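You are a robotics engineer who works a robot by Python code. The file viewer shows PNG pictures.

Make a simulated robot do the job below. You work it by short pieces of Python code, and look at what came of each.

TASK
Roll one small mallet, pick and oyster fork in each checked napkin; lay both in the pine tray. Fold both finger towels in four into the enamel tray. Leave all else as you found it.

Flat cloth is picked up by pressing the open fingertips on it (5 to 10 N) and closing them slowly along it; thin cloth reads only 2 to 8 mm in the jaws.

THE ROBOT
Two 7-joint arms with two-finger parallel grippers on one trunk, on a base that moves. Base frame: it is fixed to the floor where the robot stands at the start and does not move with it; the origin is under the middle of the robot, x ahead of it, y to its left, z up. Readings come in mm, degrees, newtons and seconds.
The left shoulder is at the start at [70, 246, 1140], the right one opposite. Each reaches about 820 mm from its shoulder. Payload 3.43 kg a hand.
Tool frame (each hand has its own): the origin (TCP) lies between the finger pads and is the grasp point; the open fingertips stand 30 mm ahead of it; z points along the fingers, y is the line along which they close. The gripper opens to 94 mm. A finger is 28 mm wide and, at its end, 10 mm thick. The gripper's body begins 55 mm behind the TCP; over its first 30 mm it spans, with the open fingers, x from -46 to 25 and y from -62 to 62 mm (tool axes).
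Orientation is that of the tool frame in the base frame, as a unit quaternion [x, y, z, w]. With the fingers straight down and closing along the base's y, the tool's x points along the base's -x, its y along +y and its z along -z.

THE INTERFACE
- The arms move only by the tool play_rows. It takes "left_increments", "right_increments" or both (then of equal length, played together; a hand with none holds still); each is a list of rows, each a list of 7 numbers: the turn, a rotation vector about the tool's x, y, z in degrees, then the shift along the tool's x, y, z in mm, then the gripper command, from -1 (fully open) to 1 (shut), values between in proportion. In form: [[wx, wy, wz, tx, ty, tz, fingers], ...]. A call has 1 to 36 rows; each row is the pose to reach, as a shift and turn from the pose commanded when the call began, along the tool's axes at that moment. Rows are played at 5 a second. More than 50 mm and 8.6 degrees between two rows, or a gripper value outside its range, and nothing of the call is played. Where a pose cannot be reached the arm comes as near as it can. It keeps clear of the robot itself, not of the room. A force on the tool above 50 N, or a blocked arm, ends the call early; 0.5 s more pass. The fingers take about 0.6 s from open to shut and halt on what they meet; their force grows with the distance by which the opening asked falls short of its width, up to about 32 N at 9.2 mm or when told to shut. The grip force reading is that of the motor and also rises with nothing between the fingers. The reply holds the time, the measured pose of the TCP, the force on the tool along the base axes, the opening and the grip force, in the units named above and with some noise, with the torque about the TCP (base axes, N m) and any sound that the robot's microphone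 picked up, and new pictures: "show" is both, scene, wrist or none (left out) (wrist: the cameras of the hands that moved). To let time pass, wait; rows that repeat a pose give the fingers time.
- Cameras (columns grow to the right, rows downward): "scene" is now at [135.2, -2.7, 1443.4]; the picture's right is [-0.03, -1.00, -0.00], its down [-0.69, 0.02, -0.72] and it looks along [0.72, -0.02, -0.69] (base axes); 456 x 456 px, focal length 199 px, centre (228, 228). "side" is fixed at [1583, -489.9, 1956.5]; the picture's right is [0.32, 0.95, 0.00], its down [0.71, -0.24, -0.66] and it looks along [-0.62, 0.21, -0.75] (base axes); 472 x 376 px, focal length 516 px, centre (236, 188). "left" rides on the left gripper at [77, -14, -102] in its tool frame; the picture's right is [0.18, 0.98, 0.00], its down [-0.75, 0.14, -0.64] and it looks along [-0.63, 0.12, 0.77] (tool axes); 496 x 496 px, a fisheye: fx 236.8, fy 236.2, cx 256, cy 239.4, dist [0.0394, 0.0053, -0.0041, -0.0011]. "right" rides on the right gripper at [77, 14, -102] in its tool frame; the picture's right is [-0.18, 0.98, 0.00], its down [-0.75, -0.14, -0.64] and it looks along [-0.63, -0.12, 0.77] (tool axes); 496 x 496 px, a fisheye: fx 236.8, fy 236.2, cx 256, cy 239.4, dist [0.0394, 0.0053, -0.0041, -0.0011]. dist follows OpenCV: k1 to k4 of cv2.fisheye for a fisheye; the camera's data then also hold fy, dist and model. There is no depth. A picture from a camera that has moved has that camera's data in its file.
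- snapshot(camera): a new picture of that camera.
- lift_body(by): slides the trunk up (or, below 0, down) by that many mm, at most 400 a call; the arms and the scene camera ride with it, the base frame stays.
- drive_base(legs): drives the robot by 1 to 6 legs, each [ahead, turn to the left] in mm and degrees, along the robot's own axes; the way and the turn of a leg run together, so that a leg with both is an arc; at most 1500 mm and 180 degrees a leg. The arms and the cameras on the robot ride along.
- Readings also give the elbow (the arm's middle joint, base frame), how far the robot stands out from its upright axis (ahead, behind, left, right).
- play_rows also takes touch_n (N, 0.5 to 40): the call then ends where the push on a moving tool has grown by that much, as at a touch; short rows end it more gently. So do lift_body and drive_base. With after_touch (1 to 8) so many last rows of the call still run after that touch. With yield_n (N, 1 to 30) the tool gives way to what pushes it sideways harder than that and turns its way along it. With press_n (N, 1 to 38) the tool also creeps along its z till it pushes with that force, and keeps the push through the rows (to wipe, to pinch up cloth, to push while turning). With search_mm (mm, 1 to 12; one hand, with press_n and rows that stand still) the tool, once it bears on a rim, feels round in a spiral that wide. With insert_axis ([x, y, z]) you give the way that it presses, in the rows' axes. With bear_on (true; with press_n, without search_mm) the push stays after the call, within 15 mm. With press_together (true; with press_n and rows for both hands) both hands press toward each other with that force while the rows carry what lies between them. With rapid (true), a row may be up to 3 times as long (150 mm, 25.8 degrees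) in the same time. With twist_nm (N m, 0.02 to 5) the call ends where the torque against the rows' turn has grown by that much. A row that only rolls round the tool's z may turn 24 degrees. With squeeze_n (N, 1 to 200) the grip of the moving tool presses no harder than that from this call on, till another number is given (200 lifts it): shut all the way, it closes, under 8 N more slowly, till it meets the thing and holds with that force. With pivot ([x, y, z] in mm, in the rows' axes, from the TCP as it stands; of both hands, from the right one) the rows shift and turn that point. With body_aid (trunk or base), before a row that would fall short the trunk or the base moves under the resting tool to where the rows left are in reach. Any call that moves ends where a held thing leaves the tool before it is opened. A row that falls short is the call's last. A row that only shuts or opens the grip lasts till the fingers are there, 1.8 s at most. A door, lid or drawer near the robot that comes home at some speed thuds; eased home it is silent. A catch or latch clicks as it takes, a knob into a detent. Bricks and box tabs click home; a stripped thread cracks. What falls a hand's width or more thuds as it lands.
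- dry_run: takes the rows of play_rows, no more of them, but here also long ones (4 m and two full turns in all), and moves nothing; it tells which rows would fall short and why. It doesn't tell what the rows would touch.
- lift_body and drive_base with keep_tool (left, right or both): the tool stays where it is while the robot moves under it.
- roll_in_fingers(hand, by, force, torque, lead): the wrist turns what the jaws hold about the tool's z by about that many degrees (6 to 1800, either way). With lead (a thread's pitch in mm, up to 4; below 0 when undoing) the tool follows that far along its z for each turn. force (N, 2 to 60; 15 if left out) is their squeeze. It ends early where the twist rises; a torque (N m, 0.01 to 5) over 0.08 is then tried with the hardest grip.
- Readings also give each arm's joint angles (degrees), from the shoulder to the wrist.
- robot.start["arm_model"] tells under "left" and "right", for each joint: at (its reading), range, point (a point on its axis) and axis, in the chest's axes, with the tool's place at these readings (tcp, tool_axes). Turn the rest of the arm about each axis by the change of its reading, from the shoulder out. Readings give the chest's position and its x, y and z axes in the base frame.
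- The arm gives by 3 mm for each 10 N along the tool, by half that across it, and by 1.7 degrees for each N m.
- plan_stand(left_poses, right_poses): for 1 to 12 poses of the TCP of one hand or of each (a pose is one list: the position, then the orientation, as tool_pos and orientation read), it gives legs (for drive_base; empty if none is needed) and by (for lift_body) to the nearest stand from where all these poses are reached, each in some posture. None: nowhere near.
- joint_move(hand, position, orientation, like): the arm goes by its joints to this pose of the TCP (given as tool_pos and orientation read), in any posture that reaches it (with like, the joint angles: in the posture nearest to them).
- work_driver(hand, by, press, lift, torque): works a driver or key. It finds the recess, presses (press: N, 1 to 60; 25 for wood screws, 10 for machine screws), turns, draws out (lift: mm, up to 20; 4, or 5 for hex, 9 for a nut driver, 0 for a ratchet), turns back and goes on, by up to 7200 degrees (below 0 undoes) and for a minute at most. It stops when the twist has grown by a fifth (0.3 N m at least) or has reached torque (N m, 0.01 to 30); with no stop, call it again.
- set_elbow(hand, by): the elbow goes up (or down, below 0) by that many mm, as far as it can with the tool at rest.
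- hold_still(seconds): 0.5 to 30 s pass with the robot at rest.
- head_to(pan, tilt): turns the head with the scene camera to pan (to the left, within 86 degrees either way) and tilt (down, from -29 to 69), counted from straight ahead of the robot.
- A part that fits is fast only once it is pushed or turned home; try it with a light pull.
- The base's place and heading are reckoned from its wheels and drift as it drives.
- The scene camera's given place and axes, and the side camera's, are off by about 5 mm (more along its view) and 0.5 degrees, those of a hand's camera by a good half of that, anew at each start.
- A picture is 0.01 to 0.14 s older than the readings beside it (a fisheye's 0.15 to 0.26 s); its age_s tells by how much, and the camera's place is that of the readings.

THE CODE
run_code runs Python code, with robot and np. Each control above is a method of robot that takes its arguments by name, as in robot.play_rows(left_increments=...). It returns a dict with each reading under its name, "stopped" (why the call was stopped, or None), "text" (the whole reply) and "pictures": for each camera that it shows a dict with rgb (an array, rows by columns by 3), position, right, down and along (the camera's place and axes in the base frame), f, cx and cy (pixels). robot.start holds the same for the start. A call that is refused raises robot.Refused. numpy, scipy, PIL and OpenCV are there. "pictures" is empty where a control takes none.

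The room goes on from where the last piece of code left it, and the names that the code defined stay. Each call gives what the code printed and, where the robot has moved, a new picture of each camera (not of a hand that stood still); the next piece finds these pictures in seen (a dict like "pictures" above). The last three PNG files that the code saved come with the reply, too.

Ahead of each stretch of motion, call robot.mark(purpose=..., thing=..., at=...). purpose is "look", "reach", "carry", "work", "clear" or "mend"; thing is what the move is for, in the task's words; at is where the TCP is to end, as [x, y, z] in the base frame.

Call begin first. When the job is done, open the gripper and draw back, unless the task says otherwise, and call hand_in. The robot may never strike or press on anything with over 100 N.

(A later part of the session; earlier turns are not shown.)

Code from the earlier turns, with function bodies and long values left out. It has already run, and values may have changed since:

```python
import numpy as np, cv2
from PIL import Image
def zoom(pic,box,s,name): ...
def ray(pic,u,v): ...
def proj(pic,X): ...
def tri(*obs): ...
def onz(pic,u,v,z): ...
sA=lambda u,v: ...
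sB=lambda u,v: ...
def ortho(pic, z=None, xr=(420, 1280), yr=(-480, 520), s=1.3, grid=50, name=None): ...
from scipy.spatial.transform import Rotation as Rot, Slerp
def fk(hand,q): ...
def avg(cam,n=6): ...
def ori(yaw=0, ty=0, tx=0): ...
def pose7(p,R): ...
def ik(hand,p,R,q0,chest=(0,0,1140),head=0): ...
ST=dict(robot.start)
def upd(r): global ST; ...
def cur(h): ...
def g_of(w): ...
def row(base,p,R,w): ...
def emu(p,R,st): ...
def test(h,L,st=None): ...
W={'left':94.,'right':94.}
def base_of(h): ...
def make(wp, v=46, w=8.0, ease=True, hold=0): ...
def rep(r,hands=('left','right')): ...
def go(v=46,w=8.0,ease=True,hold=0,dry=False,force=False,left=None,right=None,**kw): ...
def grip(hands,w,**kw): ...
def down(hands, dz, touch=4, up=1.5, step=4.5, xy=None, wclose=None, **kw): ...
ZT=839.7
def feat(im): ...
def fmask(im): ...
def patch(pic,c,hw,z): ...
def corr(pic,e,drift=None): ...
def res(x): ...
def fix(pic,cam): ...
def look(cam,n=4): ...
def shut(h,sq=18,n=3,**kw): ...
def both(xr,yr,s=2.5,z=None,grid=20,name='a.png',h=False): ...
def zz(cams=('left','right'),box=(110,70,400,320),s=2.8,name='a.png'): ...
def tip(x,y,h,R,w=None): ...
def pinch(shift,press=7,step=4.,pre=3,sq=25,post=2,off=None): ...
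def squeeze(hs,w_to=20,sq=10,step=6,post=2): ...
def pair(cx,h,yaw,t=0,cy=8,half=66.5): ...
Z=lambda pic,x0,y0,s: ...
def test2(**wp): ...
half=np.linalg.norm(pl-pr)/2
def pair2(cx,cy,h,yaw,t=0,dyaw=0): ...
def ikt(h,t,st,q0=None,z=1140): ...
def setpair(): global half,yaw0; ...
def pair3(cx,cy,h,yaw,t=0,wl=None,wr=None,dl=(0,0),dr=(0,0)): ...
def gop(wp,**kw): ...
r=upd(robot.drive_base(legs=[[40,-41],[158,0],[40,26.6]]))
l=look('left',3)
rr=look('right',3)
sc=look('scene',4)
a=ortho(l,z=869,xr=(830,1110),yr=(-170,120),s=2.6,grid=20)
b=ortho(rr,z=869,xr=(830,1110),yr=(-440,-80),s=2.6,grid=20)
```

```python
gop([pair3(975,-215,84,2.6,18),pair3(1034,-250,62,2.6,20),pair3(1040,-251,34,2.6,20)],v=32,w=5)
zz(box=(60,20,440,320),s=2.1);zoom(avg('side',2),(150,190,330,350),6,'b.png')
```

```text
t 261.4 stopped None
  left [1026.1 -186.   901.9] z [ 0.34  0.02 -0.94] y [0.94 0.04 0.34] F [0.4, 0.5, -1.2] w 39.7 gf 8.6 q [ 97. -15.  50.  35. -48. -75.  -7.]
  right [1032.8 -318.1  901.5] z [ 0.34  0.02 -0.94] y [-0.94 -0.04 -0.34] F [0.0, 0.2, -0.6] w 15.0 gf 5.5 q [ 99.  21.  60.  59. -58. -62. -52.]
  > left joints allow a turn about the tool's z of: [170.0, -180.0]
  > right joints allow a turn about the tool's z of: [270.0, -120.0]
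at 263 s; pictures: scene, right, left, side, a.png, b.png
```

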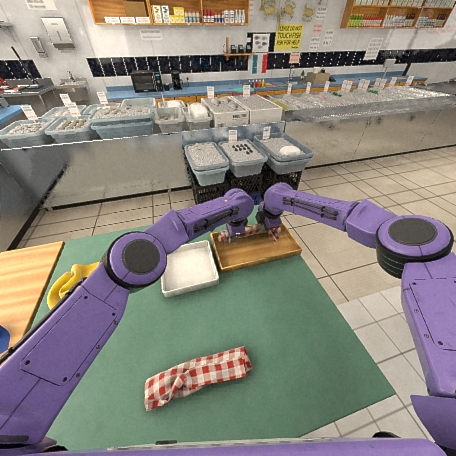

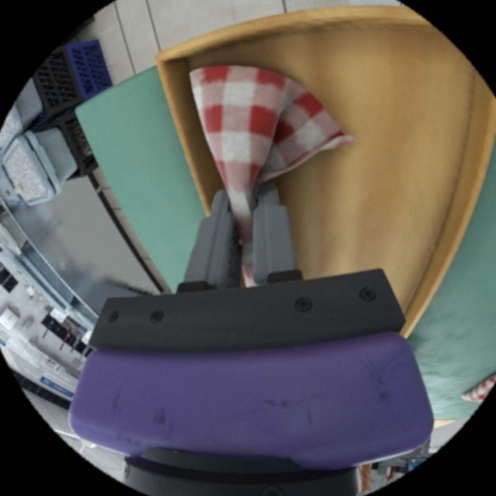

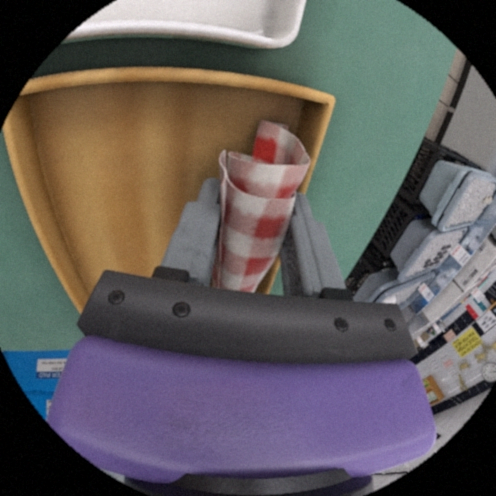

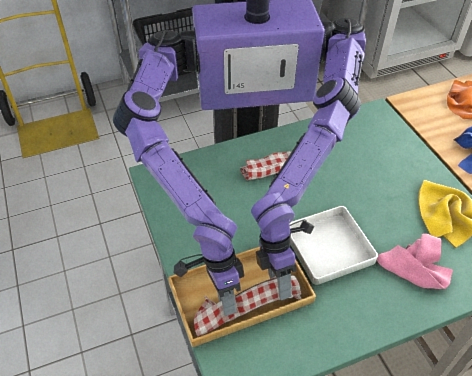

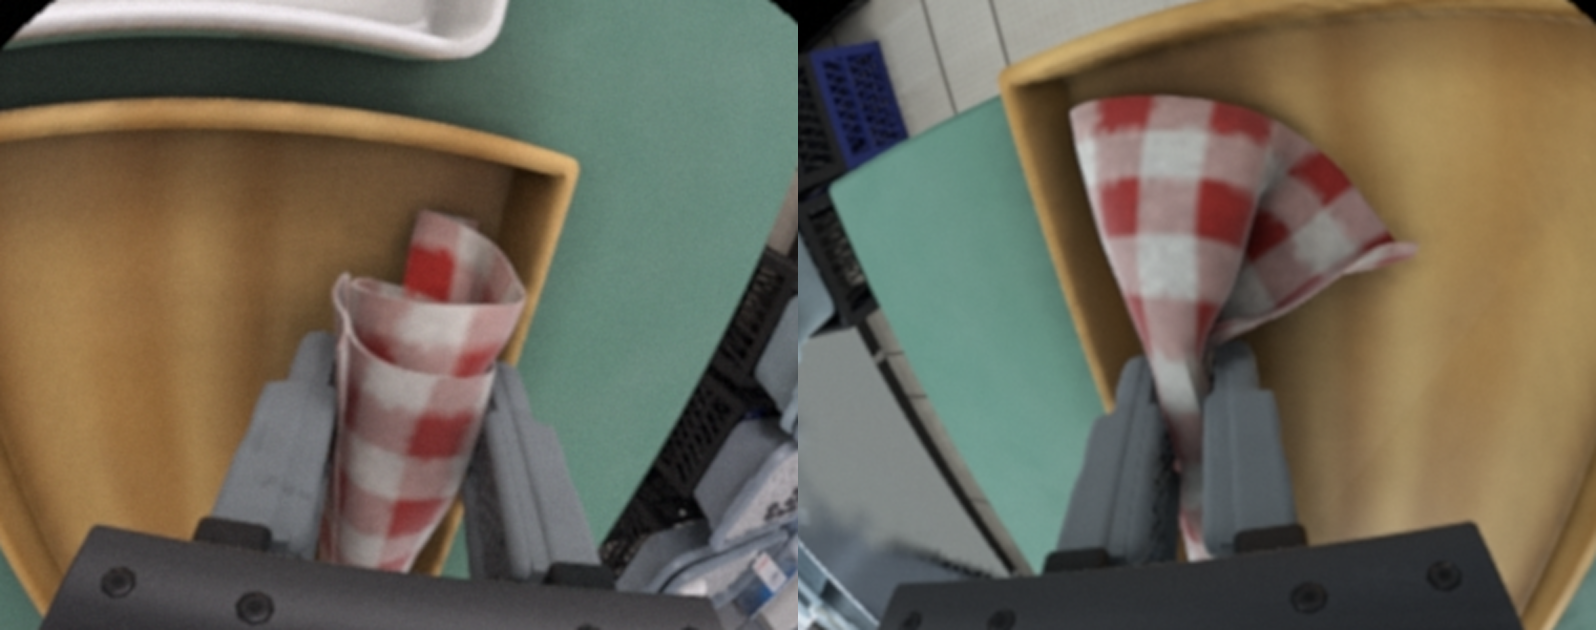

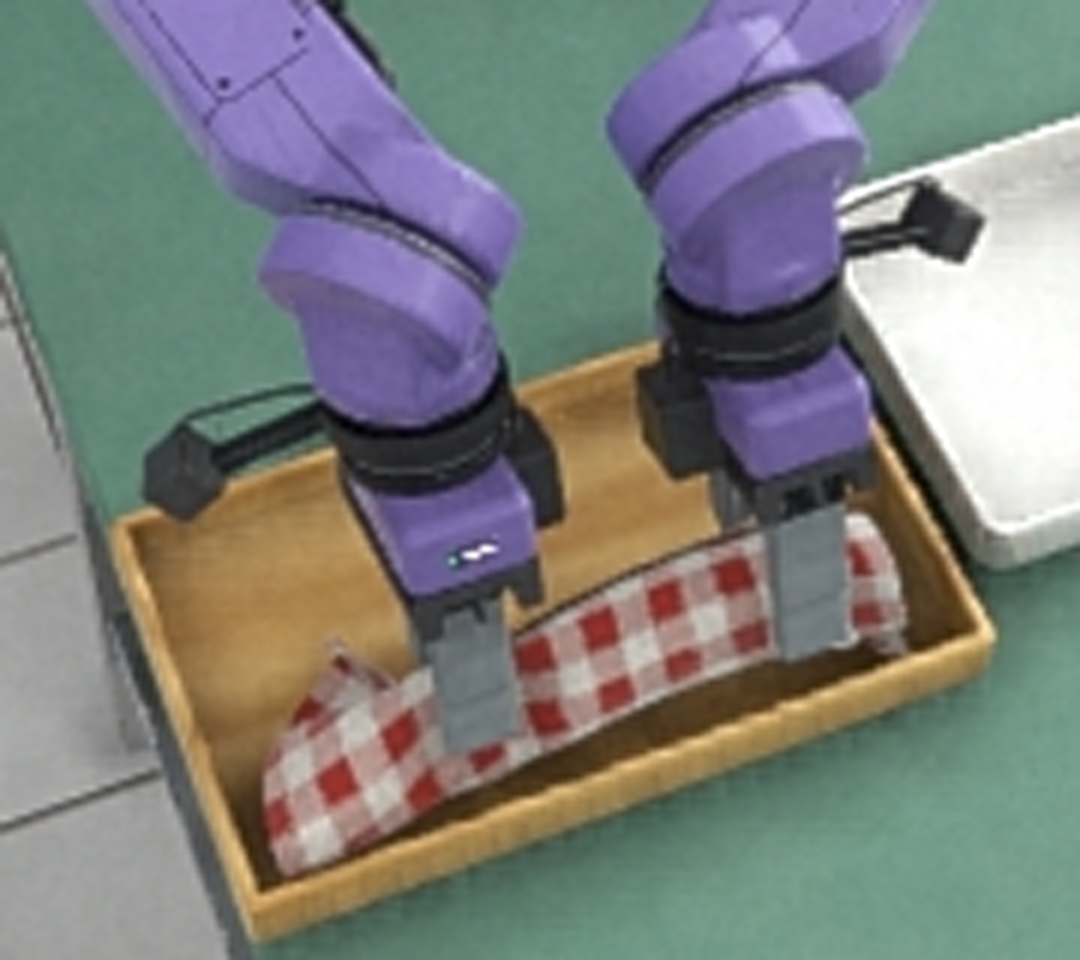

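```python
print(cur('left'),cur('right'),W)
from PIL import Image
a=look('scene',2); b=look('side',2)
Image.fromarray(np.uint8(a['rgb'])).resize((912,912),Image.LANCZOS).save('scene.png')
Image.fromarray(np.uint8(b['rgb'])).resize((1416,1128),Image.LANCZOS).save('side.png')
```

```text
(array([1026.1, -186. ,  901.9]), array([[-0.0476456 ,  0.93893522,  0.34077933],
       [ 0.99886292,  0.04421836,  0.01782164],
       [ 0.00166466,  0.34124096, -0.93997438]])) (array([1032.8, -318.1,  901.5]), array([[ 0.04715656, -0.93893449,  0.34084937],
       [-0.99888688, -0.0447085 ,  0.01503806],
       [ 0.00111911, -0.3411791 , -0.93999764]])) {'left': np.float64(0.0), 'right': np.float64(0.0)}
at 265 s; pictures: scene.png, side.png
```

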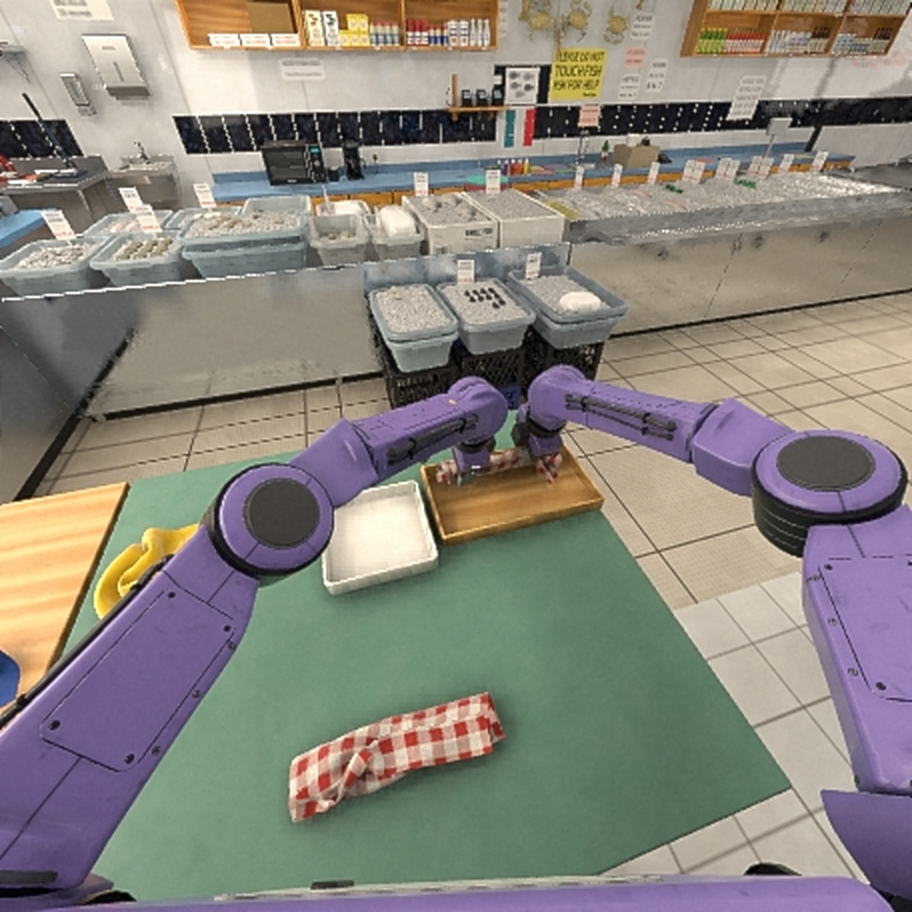

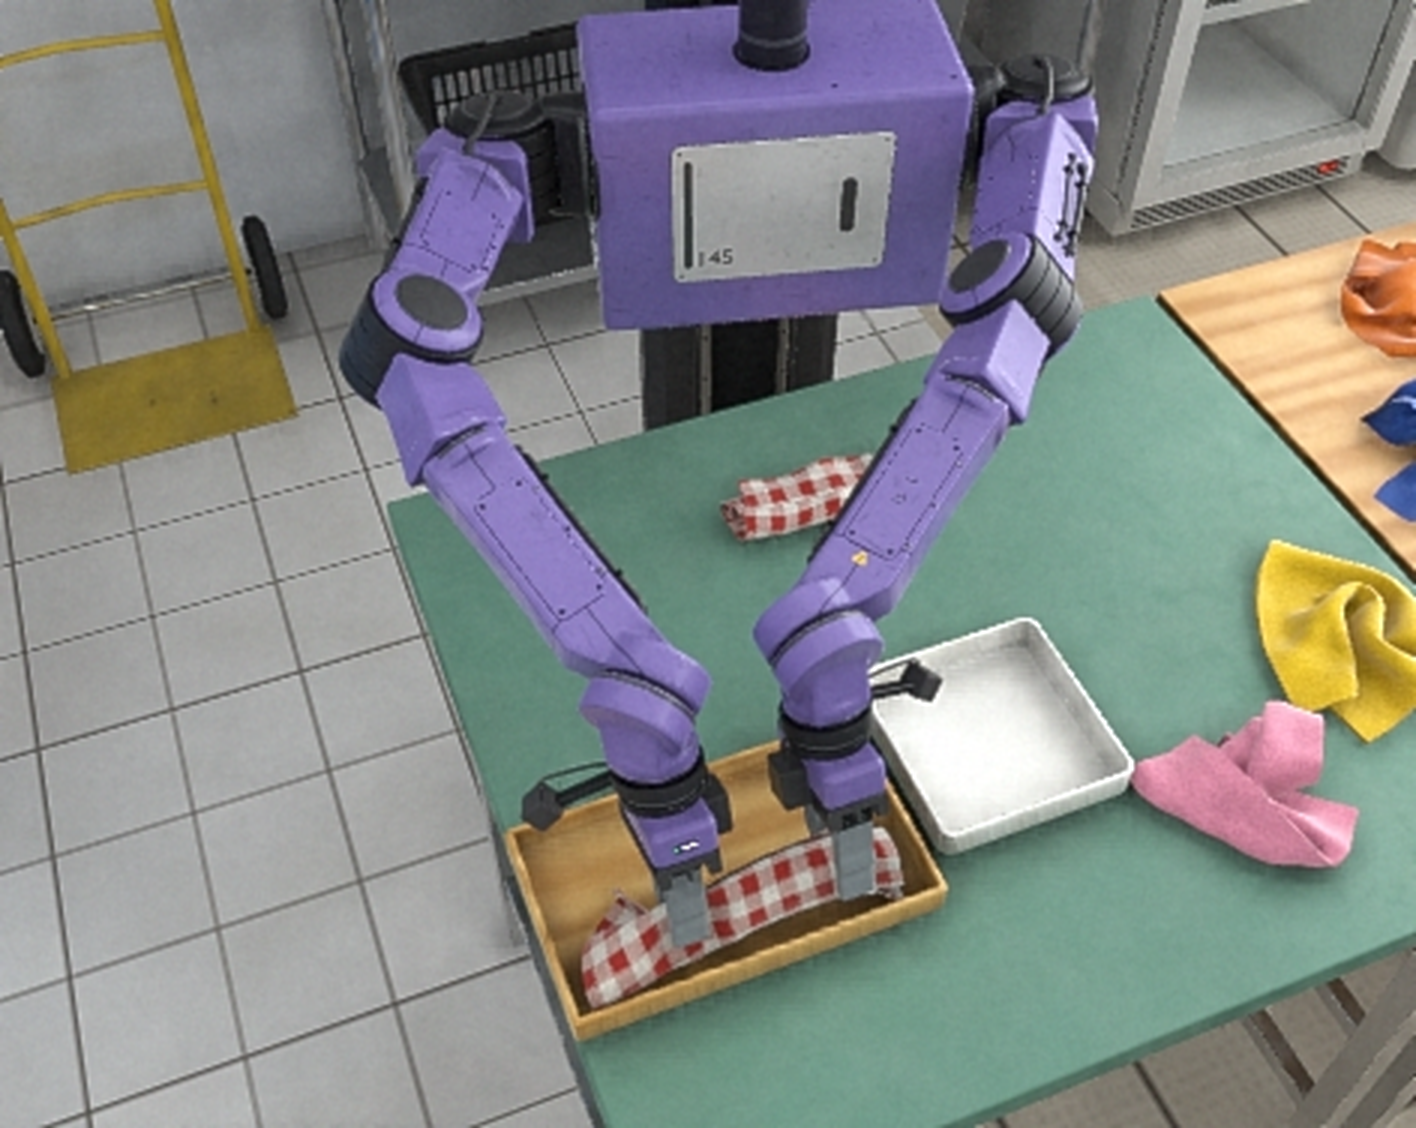

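```python
import time
robot.mark(purpose="carry",thing="second rolled napkin into the pine tray",at=[1026,-186,883])
r=gop([pair3(1040,-251,15,2.6,20)],v=8,touch_n=3)
zz(box=(60,40,450,340),s=2.0)
```

```text
t 266.2 stopped stopped in row 3 (right hand): the force on the tool changed by as much as was asked; the commanded pose now lies on the row's line, as far along as the tool got
  left [1027.  -185.1  893.6] z [ 0.34  0.02 -0.94] y [0.94 0.04 0.34] F [0.4, 0.0, -0.2] w 39.0 gf 6.5 q [ 96. -16.  49.  34. -48. -74.  -7.]
  right [1032.3 -317.9  894. ] z [ 0.34  0.01 -0.94] y [-0.94 -0.04 -0.34] F [-0.3, 0.2, -0.8] w 15.0 gf 5.7 q [ 99.  21.  59.  58. -59. -62. -52.]
  > left joints allow a turn about the tool's z of: [170.0, -180.0]
  > right joints allow a turn about the tool's z of: [270.0, -120.0]
  > stopped in row 3 (right hand): the force on the tool changed by as much as was asked; the commanded pose now lies on the row's line, as far along as the tool got
at 266 s; pictures: scene, right, left, side, a.png
```

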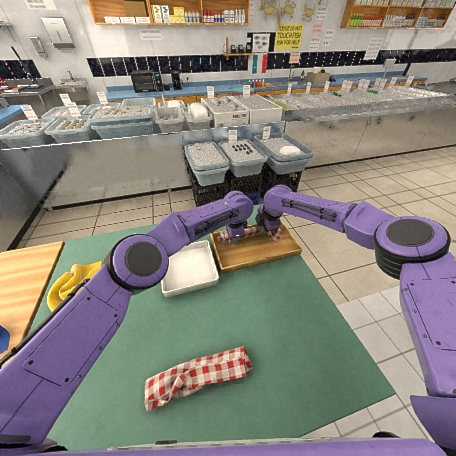

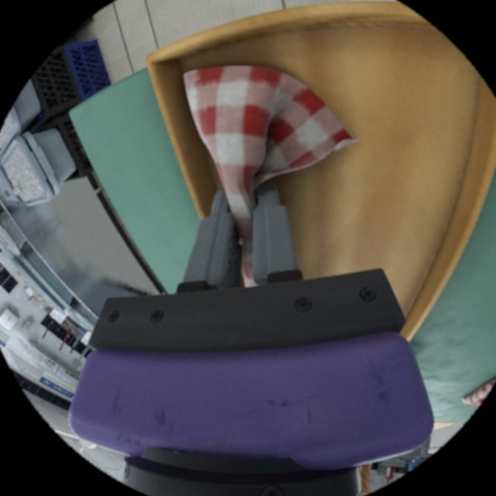

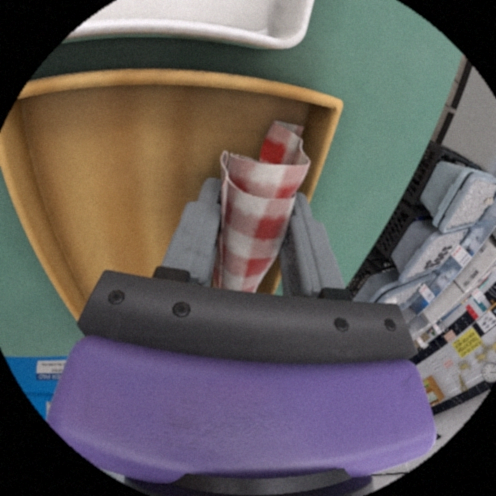

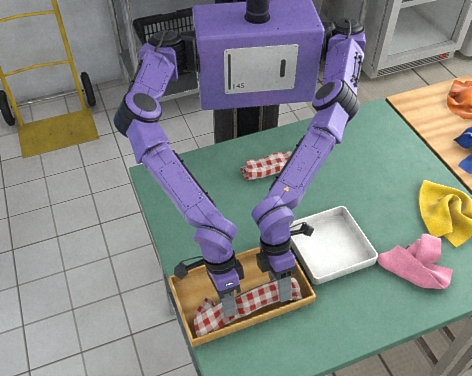

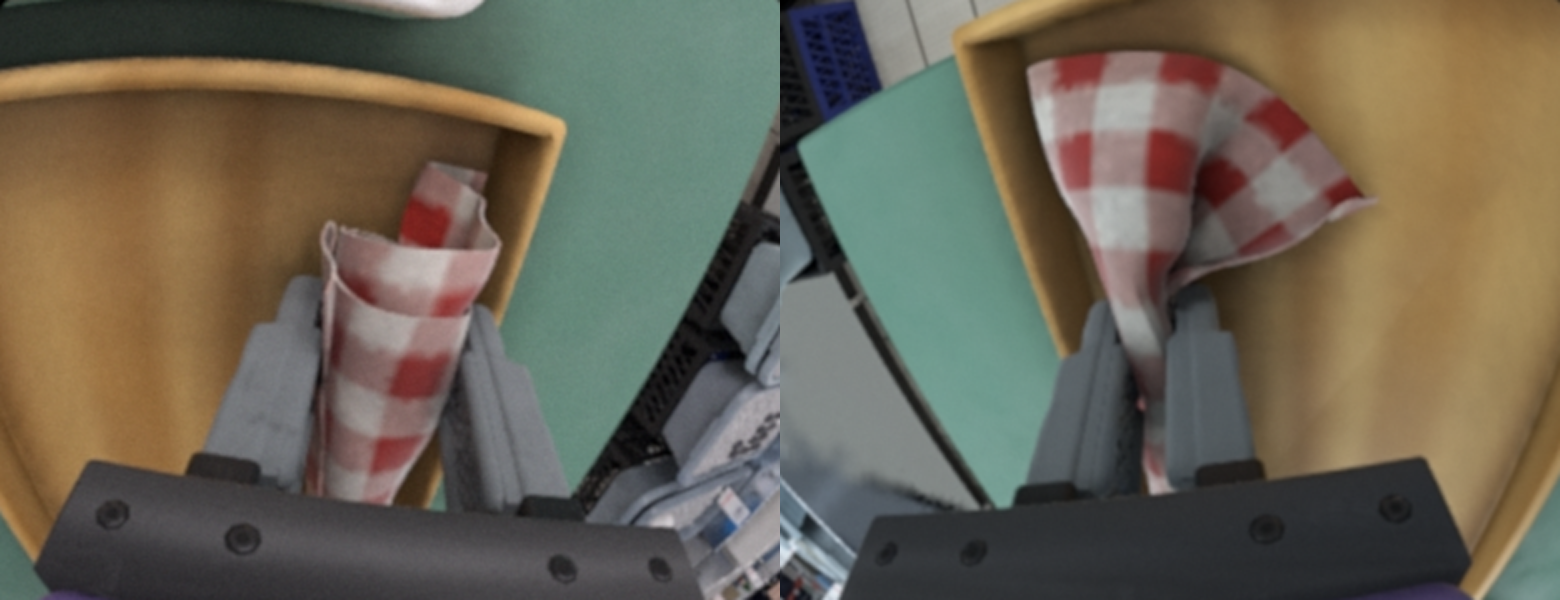

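```python
r=gop([pair3(1040,-251,14,2.6,20)],v=6,touch_n=4)
zz(box=(60,40,450,340),s=2.0)
```

```text
t 267.4 stopped stopped in row 4 (right hand): the force on the tool changed by as much as was asked; the commanded pose now lies on the row's line, as far along as the tool got
  left [1027.5 -185.1  889.3] z [ 0.34  0.02 -0.94] y [0.94 0.04 0.34] F [0.0, 0.3, -0.2] w 39.7 gf 9.1 q [ 95. -16.  49.  33. -48. -74.  -8.]
  right [1032.5 -318.   890.5] z [ 0.34  0.01 -0.94] y [-0.94 -0.04 -0.34] F [-0.1, 0.2, -0.4] w 15.2 gf 6.2 q [ 99.  20.  59.  58. -58. -61. -52.]
  > left joints allow a turn about the tool's z of: [170.0, -180.0]
  > right joints allow a turn about the tool's z of: [270.0, -120.0]
  > stopped in row 4 (right hand): the force on the tool changed by as much as was asked; the commanded pose now lies on the row's line, as far along as the tool got
at 268 s; pictures: scene, left, side, a.png
```

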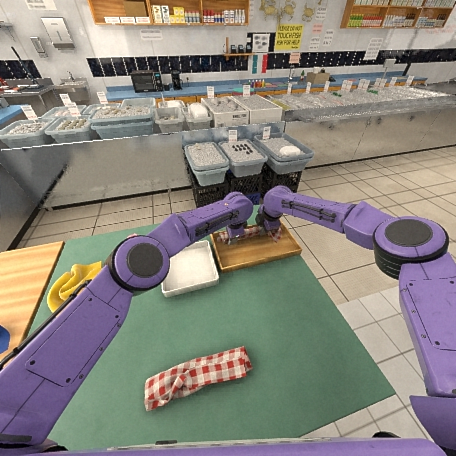

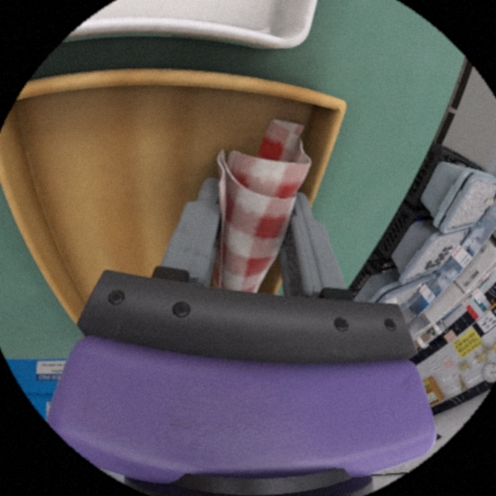

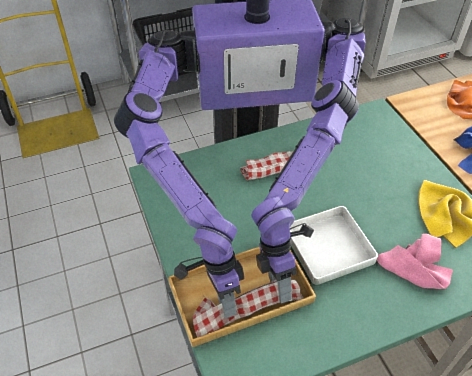

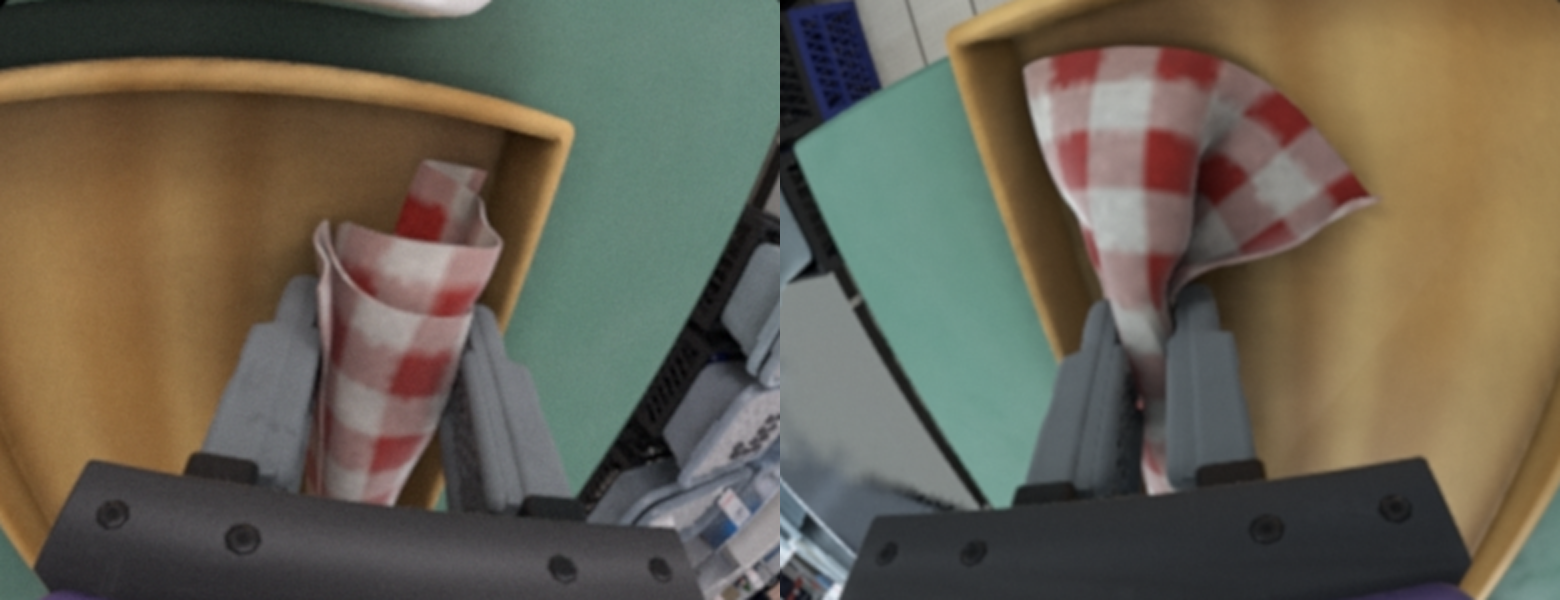

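```python
robot.mark(purpose="clear",thing="second rolled napkin",at=[1000,-186,965])
pl,Rl=cur('left');pr,Rr=cur('right')
W['left']=39.7;W['right']=15.2
zl=Rl[:,2];zr=Rr[:,2]
r=go(left=[(pl+[-2,0,0],Rl,47),(pl+[-4,0,1],Rl,54),(pl+[-5,0,1]-25*zl,Rl,58),(pl+[-5,0,1]-75*zl,Rl,60)],
     right=[(pr+[-1,0,-1],Rr,24),(pr+[-2,0,-1],Rr,34),(pr+[-3,0,0]-25*zr,Rr,42),(pr+[-3,0,0]-75*zr,Rr,46)],v=14,squeeze_n=200,dry=True)
```

```text
8 every row is in reach
at 268 s; pictures: scene, side
```

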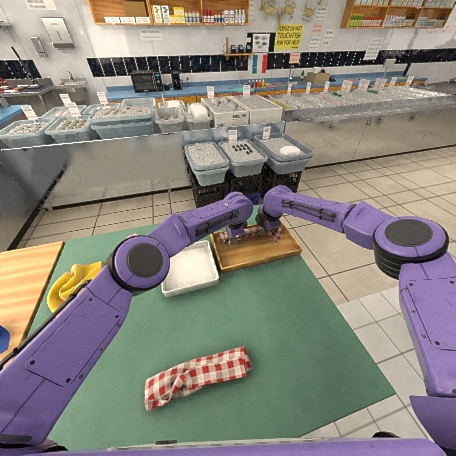

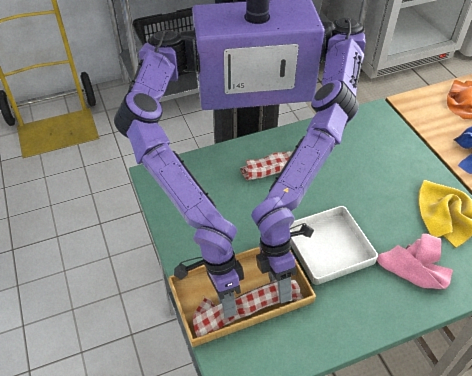

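```python
def rows_of(h,L):
    p0,Rb=base_of(h)
    return [[float(x) for x in np.r_[np.degrees(Rot.from_matrix(Rb.T@R).as_rotvec()),Rb.T@(np.array(p)-p0),g_of(w)]] for p,R,w in L]
def play(left=None,right=None,**kw):
    a={h+'_increments':rows_of(h,L) for h,L in (('left',left),('right',right)) if L}
    d=robot.dry_run(**a)['text']
    if 'every row is in reach' not in d: raise Exception(d)
    r=upd(robot.play_rows(**a,**kw))
    for h,L in (('left',left),('right',right)):
        if L: W[h]=L[-1][2]
    rep(r,[h for h,L in (('left',left),('right',right)) if L]);return r
r=play(left=[(pl+[-2,0,0],Rl,47),(pl+[-4,0,1],Rl,54),(pl+[-5,0,1]-4*zl,Rl,57),(pl+[-5,0,1]-14*zl,Rl,59),(pl+[-5,0,1]-32*zl,Rl,60),(pl+[-5,0,1]-58*zl,Rl,62),(pl+[-5,0,1]-80*zl,Rl,62)],
     right=[(pr+[-1,0,-1],Rr,24),(pr+[-2,0,-1],Rr,34),(pr+[-3,0,0]-4*zr,Rr,40),(pr+[-3,0,0]-14*zr,Rr,44),(pr+[-3,0,0]-32*zr,Rr,46),(pr+[-3,0,0]-58*zr,Rr,48),(pr+[-3,0,0]-80*zr,Rr,48)],squeeze_n=200)
zz(box=(60,40,450,340),s=2.0)
zoom(look('side'),(160,230,330,360),7,'b.png')
```

```text
t 273.5 stopped None
  left [ 994.4 -186.3  965.9] z [ 0.35  0.01 -0.94] y [0.94 0.03 0.35] F [-0.1, 0.3, 0.3] w 62.7 gf 0.2 q [111. -10.  50.  53. -44. -76.   0.]
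  right [1002.4 -319.5  966.2] z [ 0.34  0.02 -0.94] y [-0.94 -0.04 -0.35] F [-0.1, -0.1, 0.2] w 48.2 gf 0.0 q [110.  28.  58.  72. -56. -67. -46.]
  > left joints allow a turn about the tool's z of: [180.0, -140.0]
  > right joints allow a turn about the tool's z of: [270.0, -130.0]
at 274 s; pictures: scene, right, left, side, a.png, b.png
```

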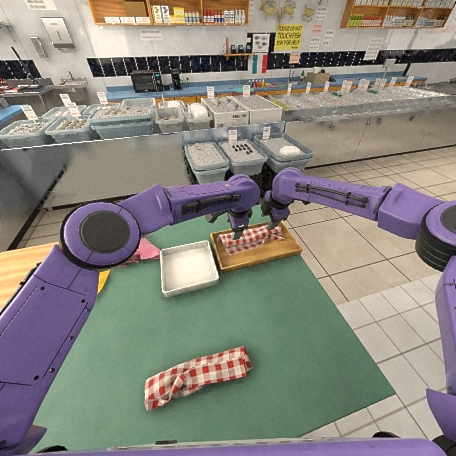

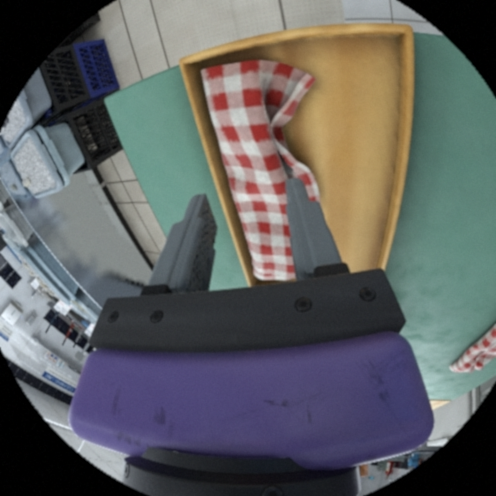

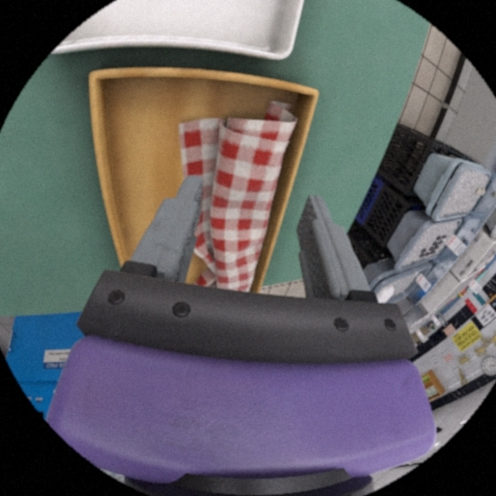

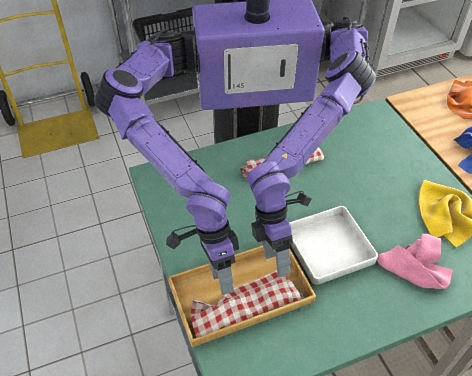

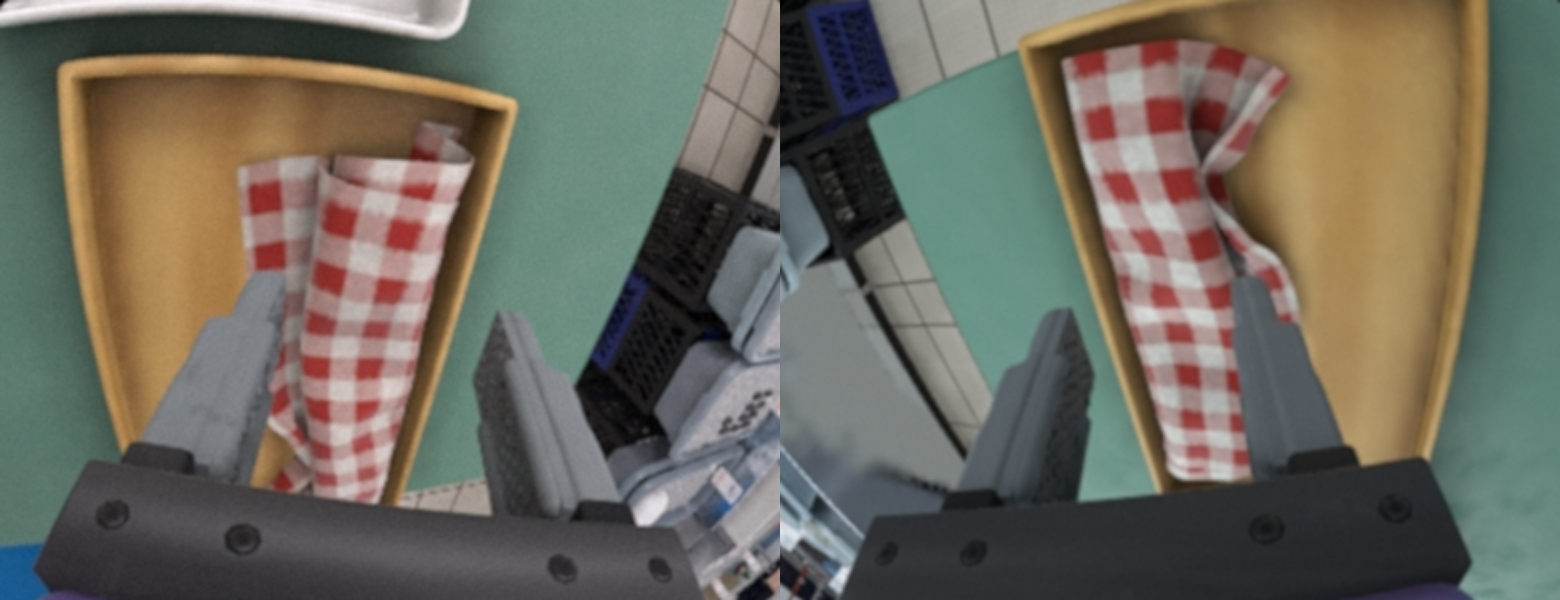

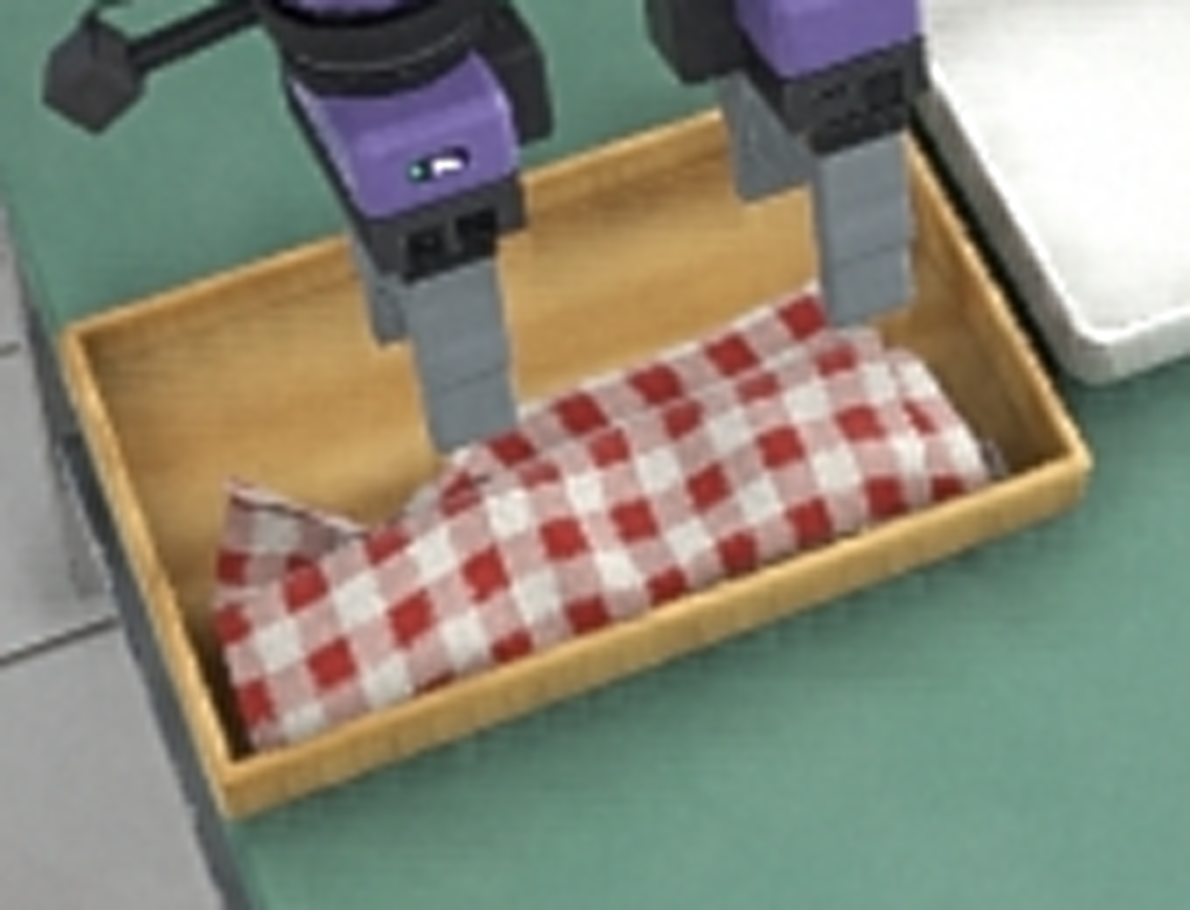

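```python
both((880,1110),(-440,-90),s=2.5,z=ZT+12,name='a.png',h=False)
p=look('scene',4)
Image.fromarray(ortho(p,xr=(560,720),yr=(-170,160),s=4,z=ZT+18,grid=20)).save('b.png')
print({k:v for k,v in ST.items() if 'base' in k or 'chest' in k})
half0=half
half=65
for z in (1140,1200,1260):
  for t in (0,-10,-20):
    a,b=pair3(626,7,3,4,t)
    print(z,t,[ (np.round(s[0]),round(s[1],1)) for s in (ikt('left',a,(380.9,-21.6,-11.5),z=z),ikt('right',b,(380.9,-21.6,-11.5),z=z))])
```

```text
{'chest position': [380.0, -20.0, 1141.0], 'chest axes': [[0.98, -0.1989, -0.0003], [0.1989, 0.98, 0.0002], [0.0003, -0.0002, 1.0]]}
1140 0 [(array([  75.,   46.,   82.,  141.,  -66., -112.,   58.]), np.float64(51.6)), (array([125.,   0.,  57., 128., -62., -53.,  20.]), np.float64(0.0))]
1140 -10 [(array([  80.,   53.,   78.,  141.,  -63., -100.,   44.]), np.float64(32.4)), (array([122.,   1.,  56., 122., -46., -57.,   5.]), np.float64(0.0))]
1140 -20 [(array([ 96.,  56.,  64., 141., -58., -85.,  30.]), np.float64(10.4)), (array([116.,   2.,  56., 114., -33., -66.,  -3.]), np.float64(0.0))]
1200 0 [(array([  64.,   50.,   77.,  141.,  -88., -105.,   53.]), np.float64(30.9)), (array([108.,   1.,  54., 124., -78., -59.,  29.]), np.float64(0.0))]
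1200 -10 [(array([136.,  -9.,  22., 141., -29.,  -7., -20.]), np.float64(12.5)), (array([112.,  -3.,  51., 118., -57., -53.,   9.]), np.float64(0.0))]
1200 -20 [(array([122.,  26.,  27., 138., -63., -38.,  12.]), np.float64(0.0)), (array([108.,  -1.,  52., 110., -42., -61.,  -3.]), np.float64(0.0))]
1260 0 [(array([124., -20.,  21., 141.,  15.,  24., -72.]), np.float64(0.0)), (array([ 93.,   3.,  52., 118., -89., -65.,  32.]), np.float64(0.0))]
1260 -10 [(array([125., -19.,  16., 137., -29.,   8., -25.]), np.float64(0.0)), (array([100.,  -3.,  48., 112., -68., -53.,  12.]), np.float64(0.0))]
1260 -20 [(array([108.,  25.,  28., 131., -77., -37.,  18.]), np.float64(0.0)), (array([ 98.,  -3.,  48., 104., -50., -58.,  -3.]), np.float64(0.0))]
at 274 s; pictures: a.png, b.png
```

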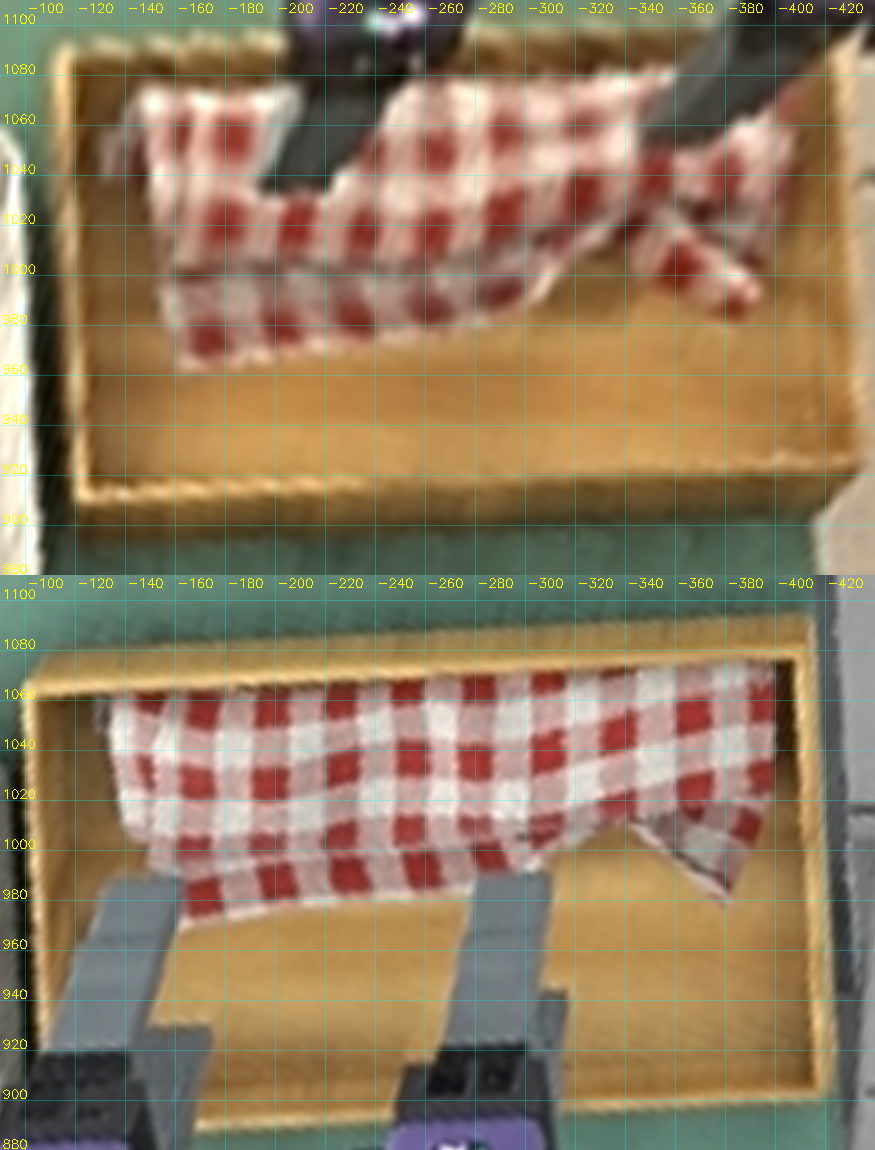

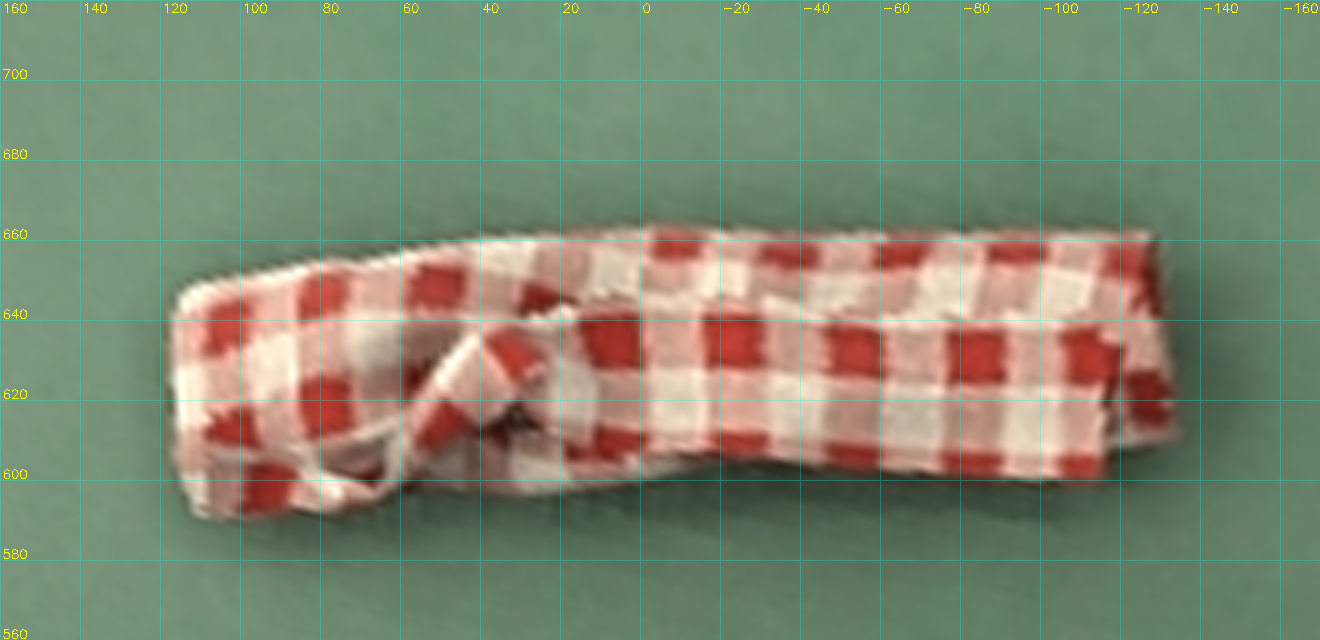

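```python
def dz(t,d): return (t[0]+[0,0,d],t[1],t[2])
for up in (120,90):
  for t in (0,-8,-15):
    wp=[pair3(800,-100,130+up*0.5,4,5),pair3(640,0,90,4,t),pair3(626,7,3,4,t),pair3(630,5,85,4,t),pair3(800,-130,85,3,5),pair3(950,-258,70,2.6,12),pair3(955,-260,12,2.6,12)]
    print(up,t,test2(left=[dz(a,-up) for a,b in wp],right=[dz(b,-up) for a,b in wp]))
```

```text
120 0 left hand would fall short: row 2, 3, 4 (row 2: joint 4 at its end (1 is at the shoulder); short by 47.0 mm and 1.0 degrees; another posture of the arm reaches the last pose; with body_aid the robot looks for a place from which the rows are in reach)
120 -8 left hand would fall short: row 2, 4 (row 2: joint 4 at its end (1 is at the shoulder); short by 12.0 mm and 1.0 degrees; another posture of the arm reaches the last pose; with body_aid the robot looks for a place from which the rows are in reach)
120 -15 every row is in reach
90 0 left hand would fall short: row 2, 3, 4, 5 (row 2: joint 4 at its end (1 is at the shoulder); short by 57.0 mm and 1.0 degrees; another posture of the arm reaches the last pose; with body_aid the robot looks for a place from which the rows are in reach)
90 -8 left hand would fall short: row 2, 3, 4 (row 2: joint 4 at its end (1 is at the shoulder); short by 31.0 mm and 2.0 degrees; another posture of the arm reaches the last pose; with body_aid the robot looks for a place from which the rows are in reach)
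90 -15 left hand would fall short: row 4 (row 4: joint 4 at its end (1 is at the shoulder); short by 16.0 mm and 0.0 degrees; another posture of the arm reaches the last pose; with body_aid the robot looks for a place from which the rows are in reach)
at 274 s; pictures: scene, side
```

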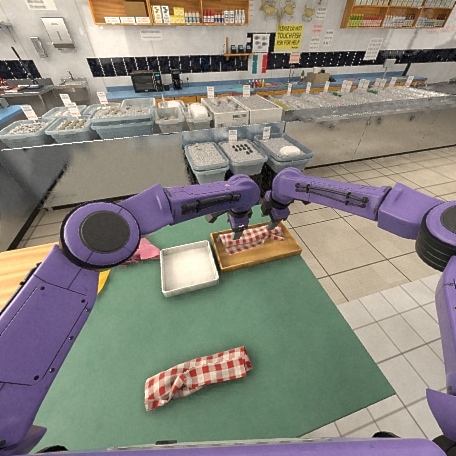

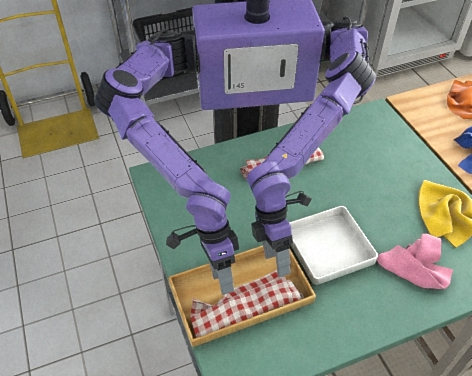

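```python
B0=np.array([380.9,-21.6,-11.5])
def emu(t,st,up=0,B=None):
    # target as it would be seen from stand st, expressed in the present frame
    B=B0 if B is None else B
    Rz=Rot.from_euler('z',B[2]-st[2],degrees=True).as_matrix()
    p=Rz@(t[0]-[st[0],st[1],up])+[B[0],B[1],0]
    return (p,Rz@t[1],t[2])
def arc(B,a,th):
    t0=np.radians(B[2]);t=np.radians(th)
    if abs(t)<1e-6: return np.array([B[0]+a*np.cos(t0),B[1]+a*np.sin(t0),B[2]])
    r=a/t
    return np.array([B[0]+r*(np.sin(t0+t)-np.sin(t0)),B[1]-r*(np.cos(t0+t)-np.cos(t0)),B[2]+th])
for a,th in ((-50,0),(-65,0),(-30,5),(0,12),(-70,-5)):
    st=arc(B0,a,th)
    wp=[pair3(800,-100,190,4,5),pair3(650,0,85,4,0),pair3(626,7,3,4,0),pair3(640,0,80,4,0),pair3(800,-130,85,3,5)]
    print(a,th,np.round(st,1),'GRASP',test2(left=[emu(x,st,120) for x,y in wp],right=[emu(y,st,120) for x,y in wp])[:130])
    for up in (120,0):
      for t in (12,20,26):
        wp=[pair3(800,-130,85,3,5),pair3(950,-258,70,2.6,t),pair3(955,-260,12,2.6,t)]
        print('    ',up,t,test2(left=[emu(x,st,up) for x,y in wp],right=[emu(y,st,up) for x,y in wp])[:130])
```

```text
-50 0 [331.9 -11.6 -11.5] GRASP every row is in reach
     120 12 left hand would fall short: row 3 (row 3: joint 2 at its end (1 is at the shoulder); short by 59.0 mm and 0.0 degrees; the last po
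     120 20 left hand would fall short: row 3 (row 3: the arm would meet the robot's body; short by 17.0 mm and 0.0 degrees; the last pose is 
     120 26 every row is in reach
     0 12 every row is in reach
     0 20 every row is in reach
     0 26 every row is in reach
-65 0 [317.2  -8.6 -11.5] GRASP every row is in reach
     120 12 left hand would fall short: row 2, 3 (row 2: the arm would meet the robot's body; short by 15.0 mm and 1.0 degrees; no clear postu
     120 20 left hand would fall short: row 3 (row 3: joint 2 at its end (1 is at the shoulder); short by 49.0 mm and 0.0 degrees; the last po
     120 26 left hand would fall short: row 3 (row 3: the arm would meet the robot's body; short by 24.0 mm and 0.0 degrees; the last pose is 
     0 12 left hand would fall short: row 3 (row 3: joint 2 at its end (1 is at the shoulder); short by 38.0 mm and 0.0 degrees; no clear po
     0 20 every row is in reach
     0 26 every row is in reach
-30 5 [351.3 -16.9  -6.5] GRASP every row is in reach
     120 12 left hand would fall short: row 2, 3 (row 2: joint 2 at its end (1 is at the shoulder); short by 11.0 mm and 0.0 degrees; no clear
     120 20 left hand would fall short: row 3 (row 3: the arm would meet the robot's body; short by 45.0 mm and 0.0 degrees; the last pose is 
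     120 26 left hand would fall short: row 3 (row 3: the arm would meet the robot's body; short by 10.0 mm and 0.0 degrees; the last pose is 
     0 12 left hand would fall short: row 3 (row 3: the arm would meet the robot's body; short by 9.0 mm and 0.0 degrees; no clear posture r
     0 20 every row is in reach
     0 26 every row is in reach
0 12 [380.9 -21.6   0.5] GRASP every row is in reach
     120 12 left hand would fall short: row 2, 3 (row 2: the arm would meet the robot's body; short by 29.0 mm and 1.0 degrees; no clear postu
     120 20 left hand would fall short: row 2, 3 (row 2: the arm would meet the robot's body; short by 17.0 mm and 1.0 degrees; no clear postu
     120 26 left hand would fall short: row 2, 3 (row 2: the arm would meet the robot's body; short by 9.0 mm and 1.0 degrees; the last pose i
     0 12 left hand would fall short: row 2, 3 (row 2: joint 2 at its end (1 is at the shoulder); short by 10.0 mm and 0.0 degrees; no clear
     0 20 left hand would fall short: row 3 (row 3: the arm would meet the robot's body; short by 18.0 mm and 0.0 degrees; the last pose is 
     0 26 every row is in reach
-70 -5 [313.   -4.7 -16.5] GRASP every row is in reach
     120 12 left hand would fall short: row 3 (row 3: the arm is stretched; short by 47.0 mm and 0.0 degrees; the last pose is in reach with t
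     120 20 every row is in reach
     120 26 every row is in reach
     0 12 every row is in reach
     0 20 every row is in reach
     0 26 every row is in reach
at 274 s; pictures: scene, side
```

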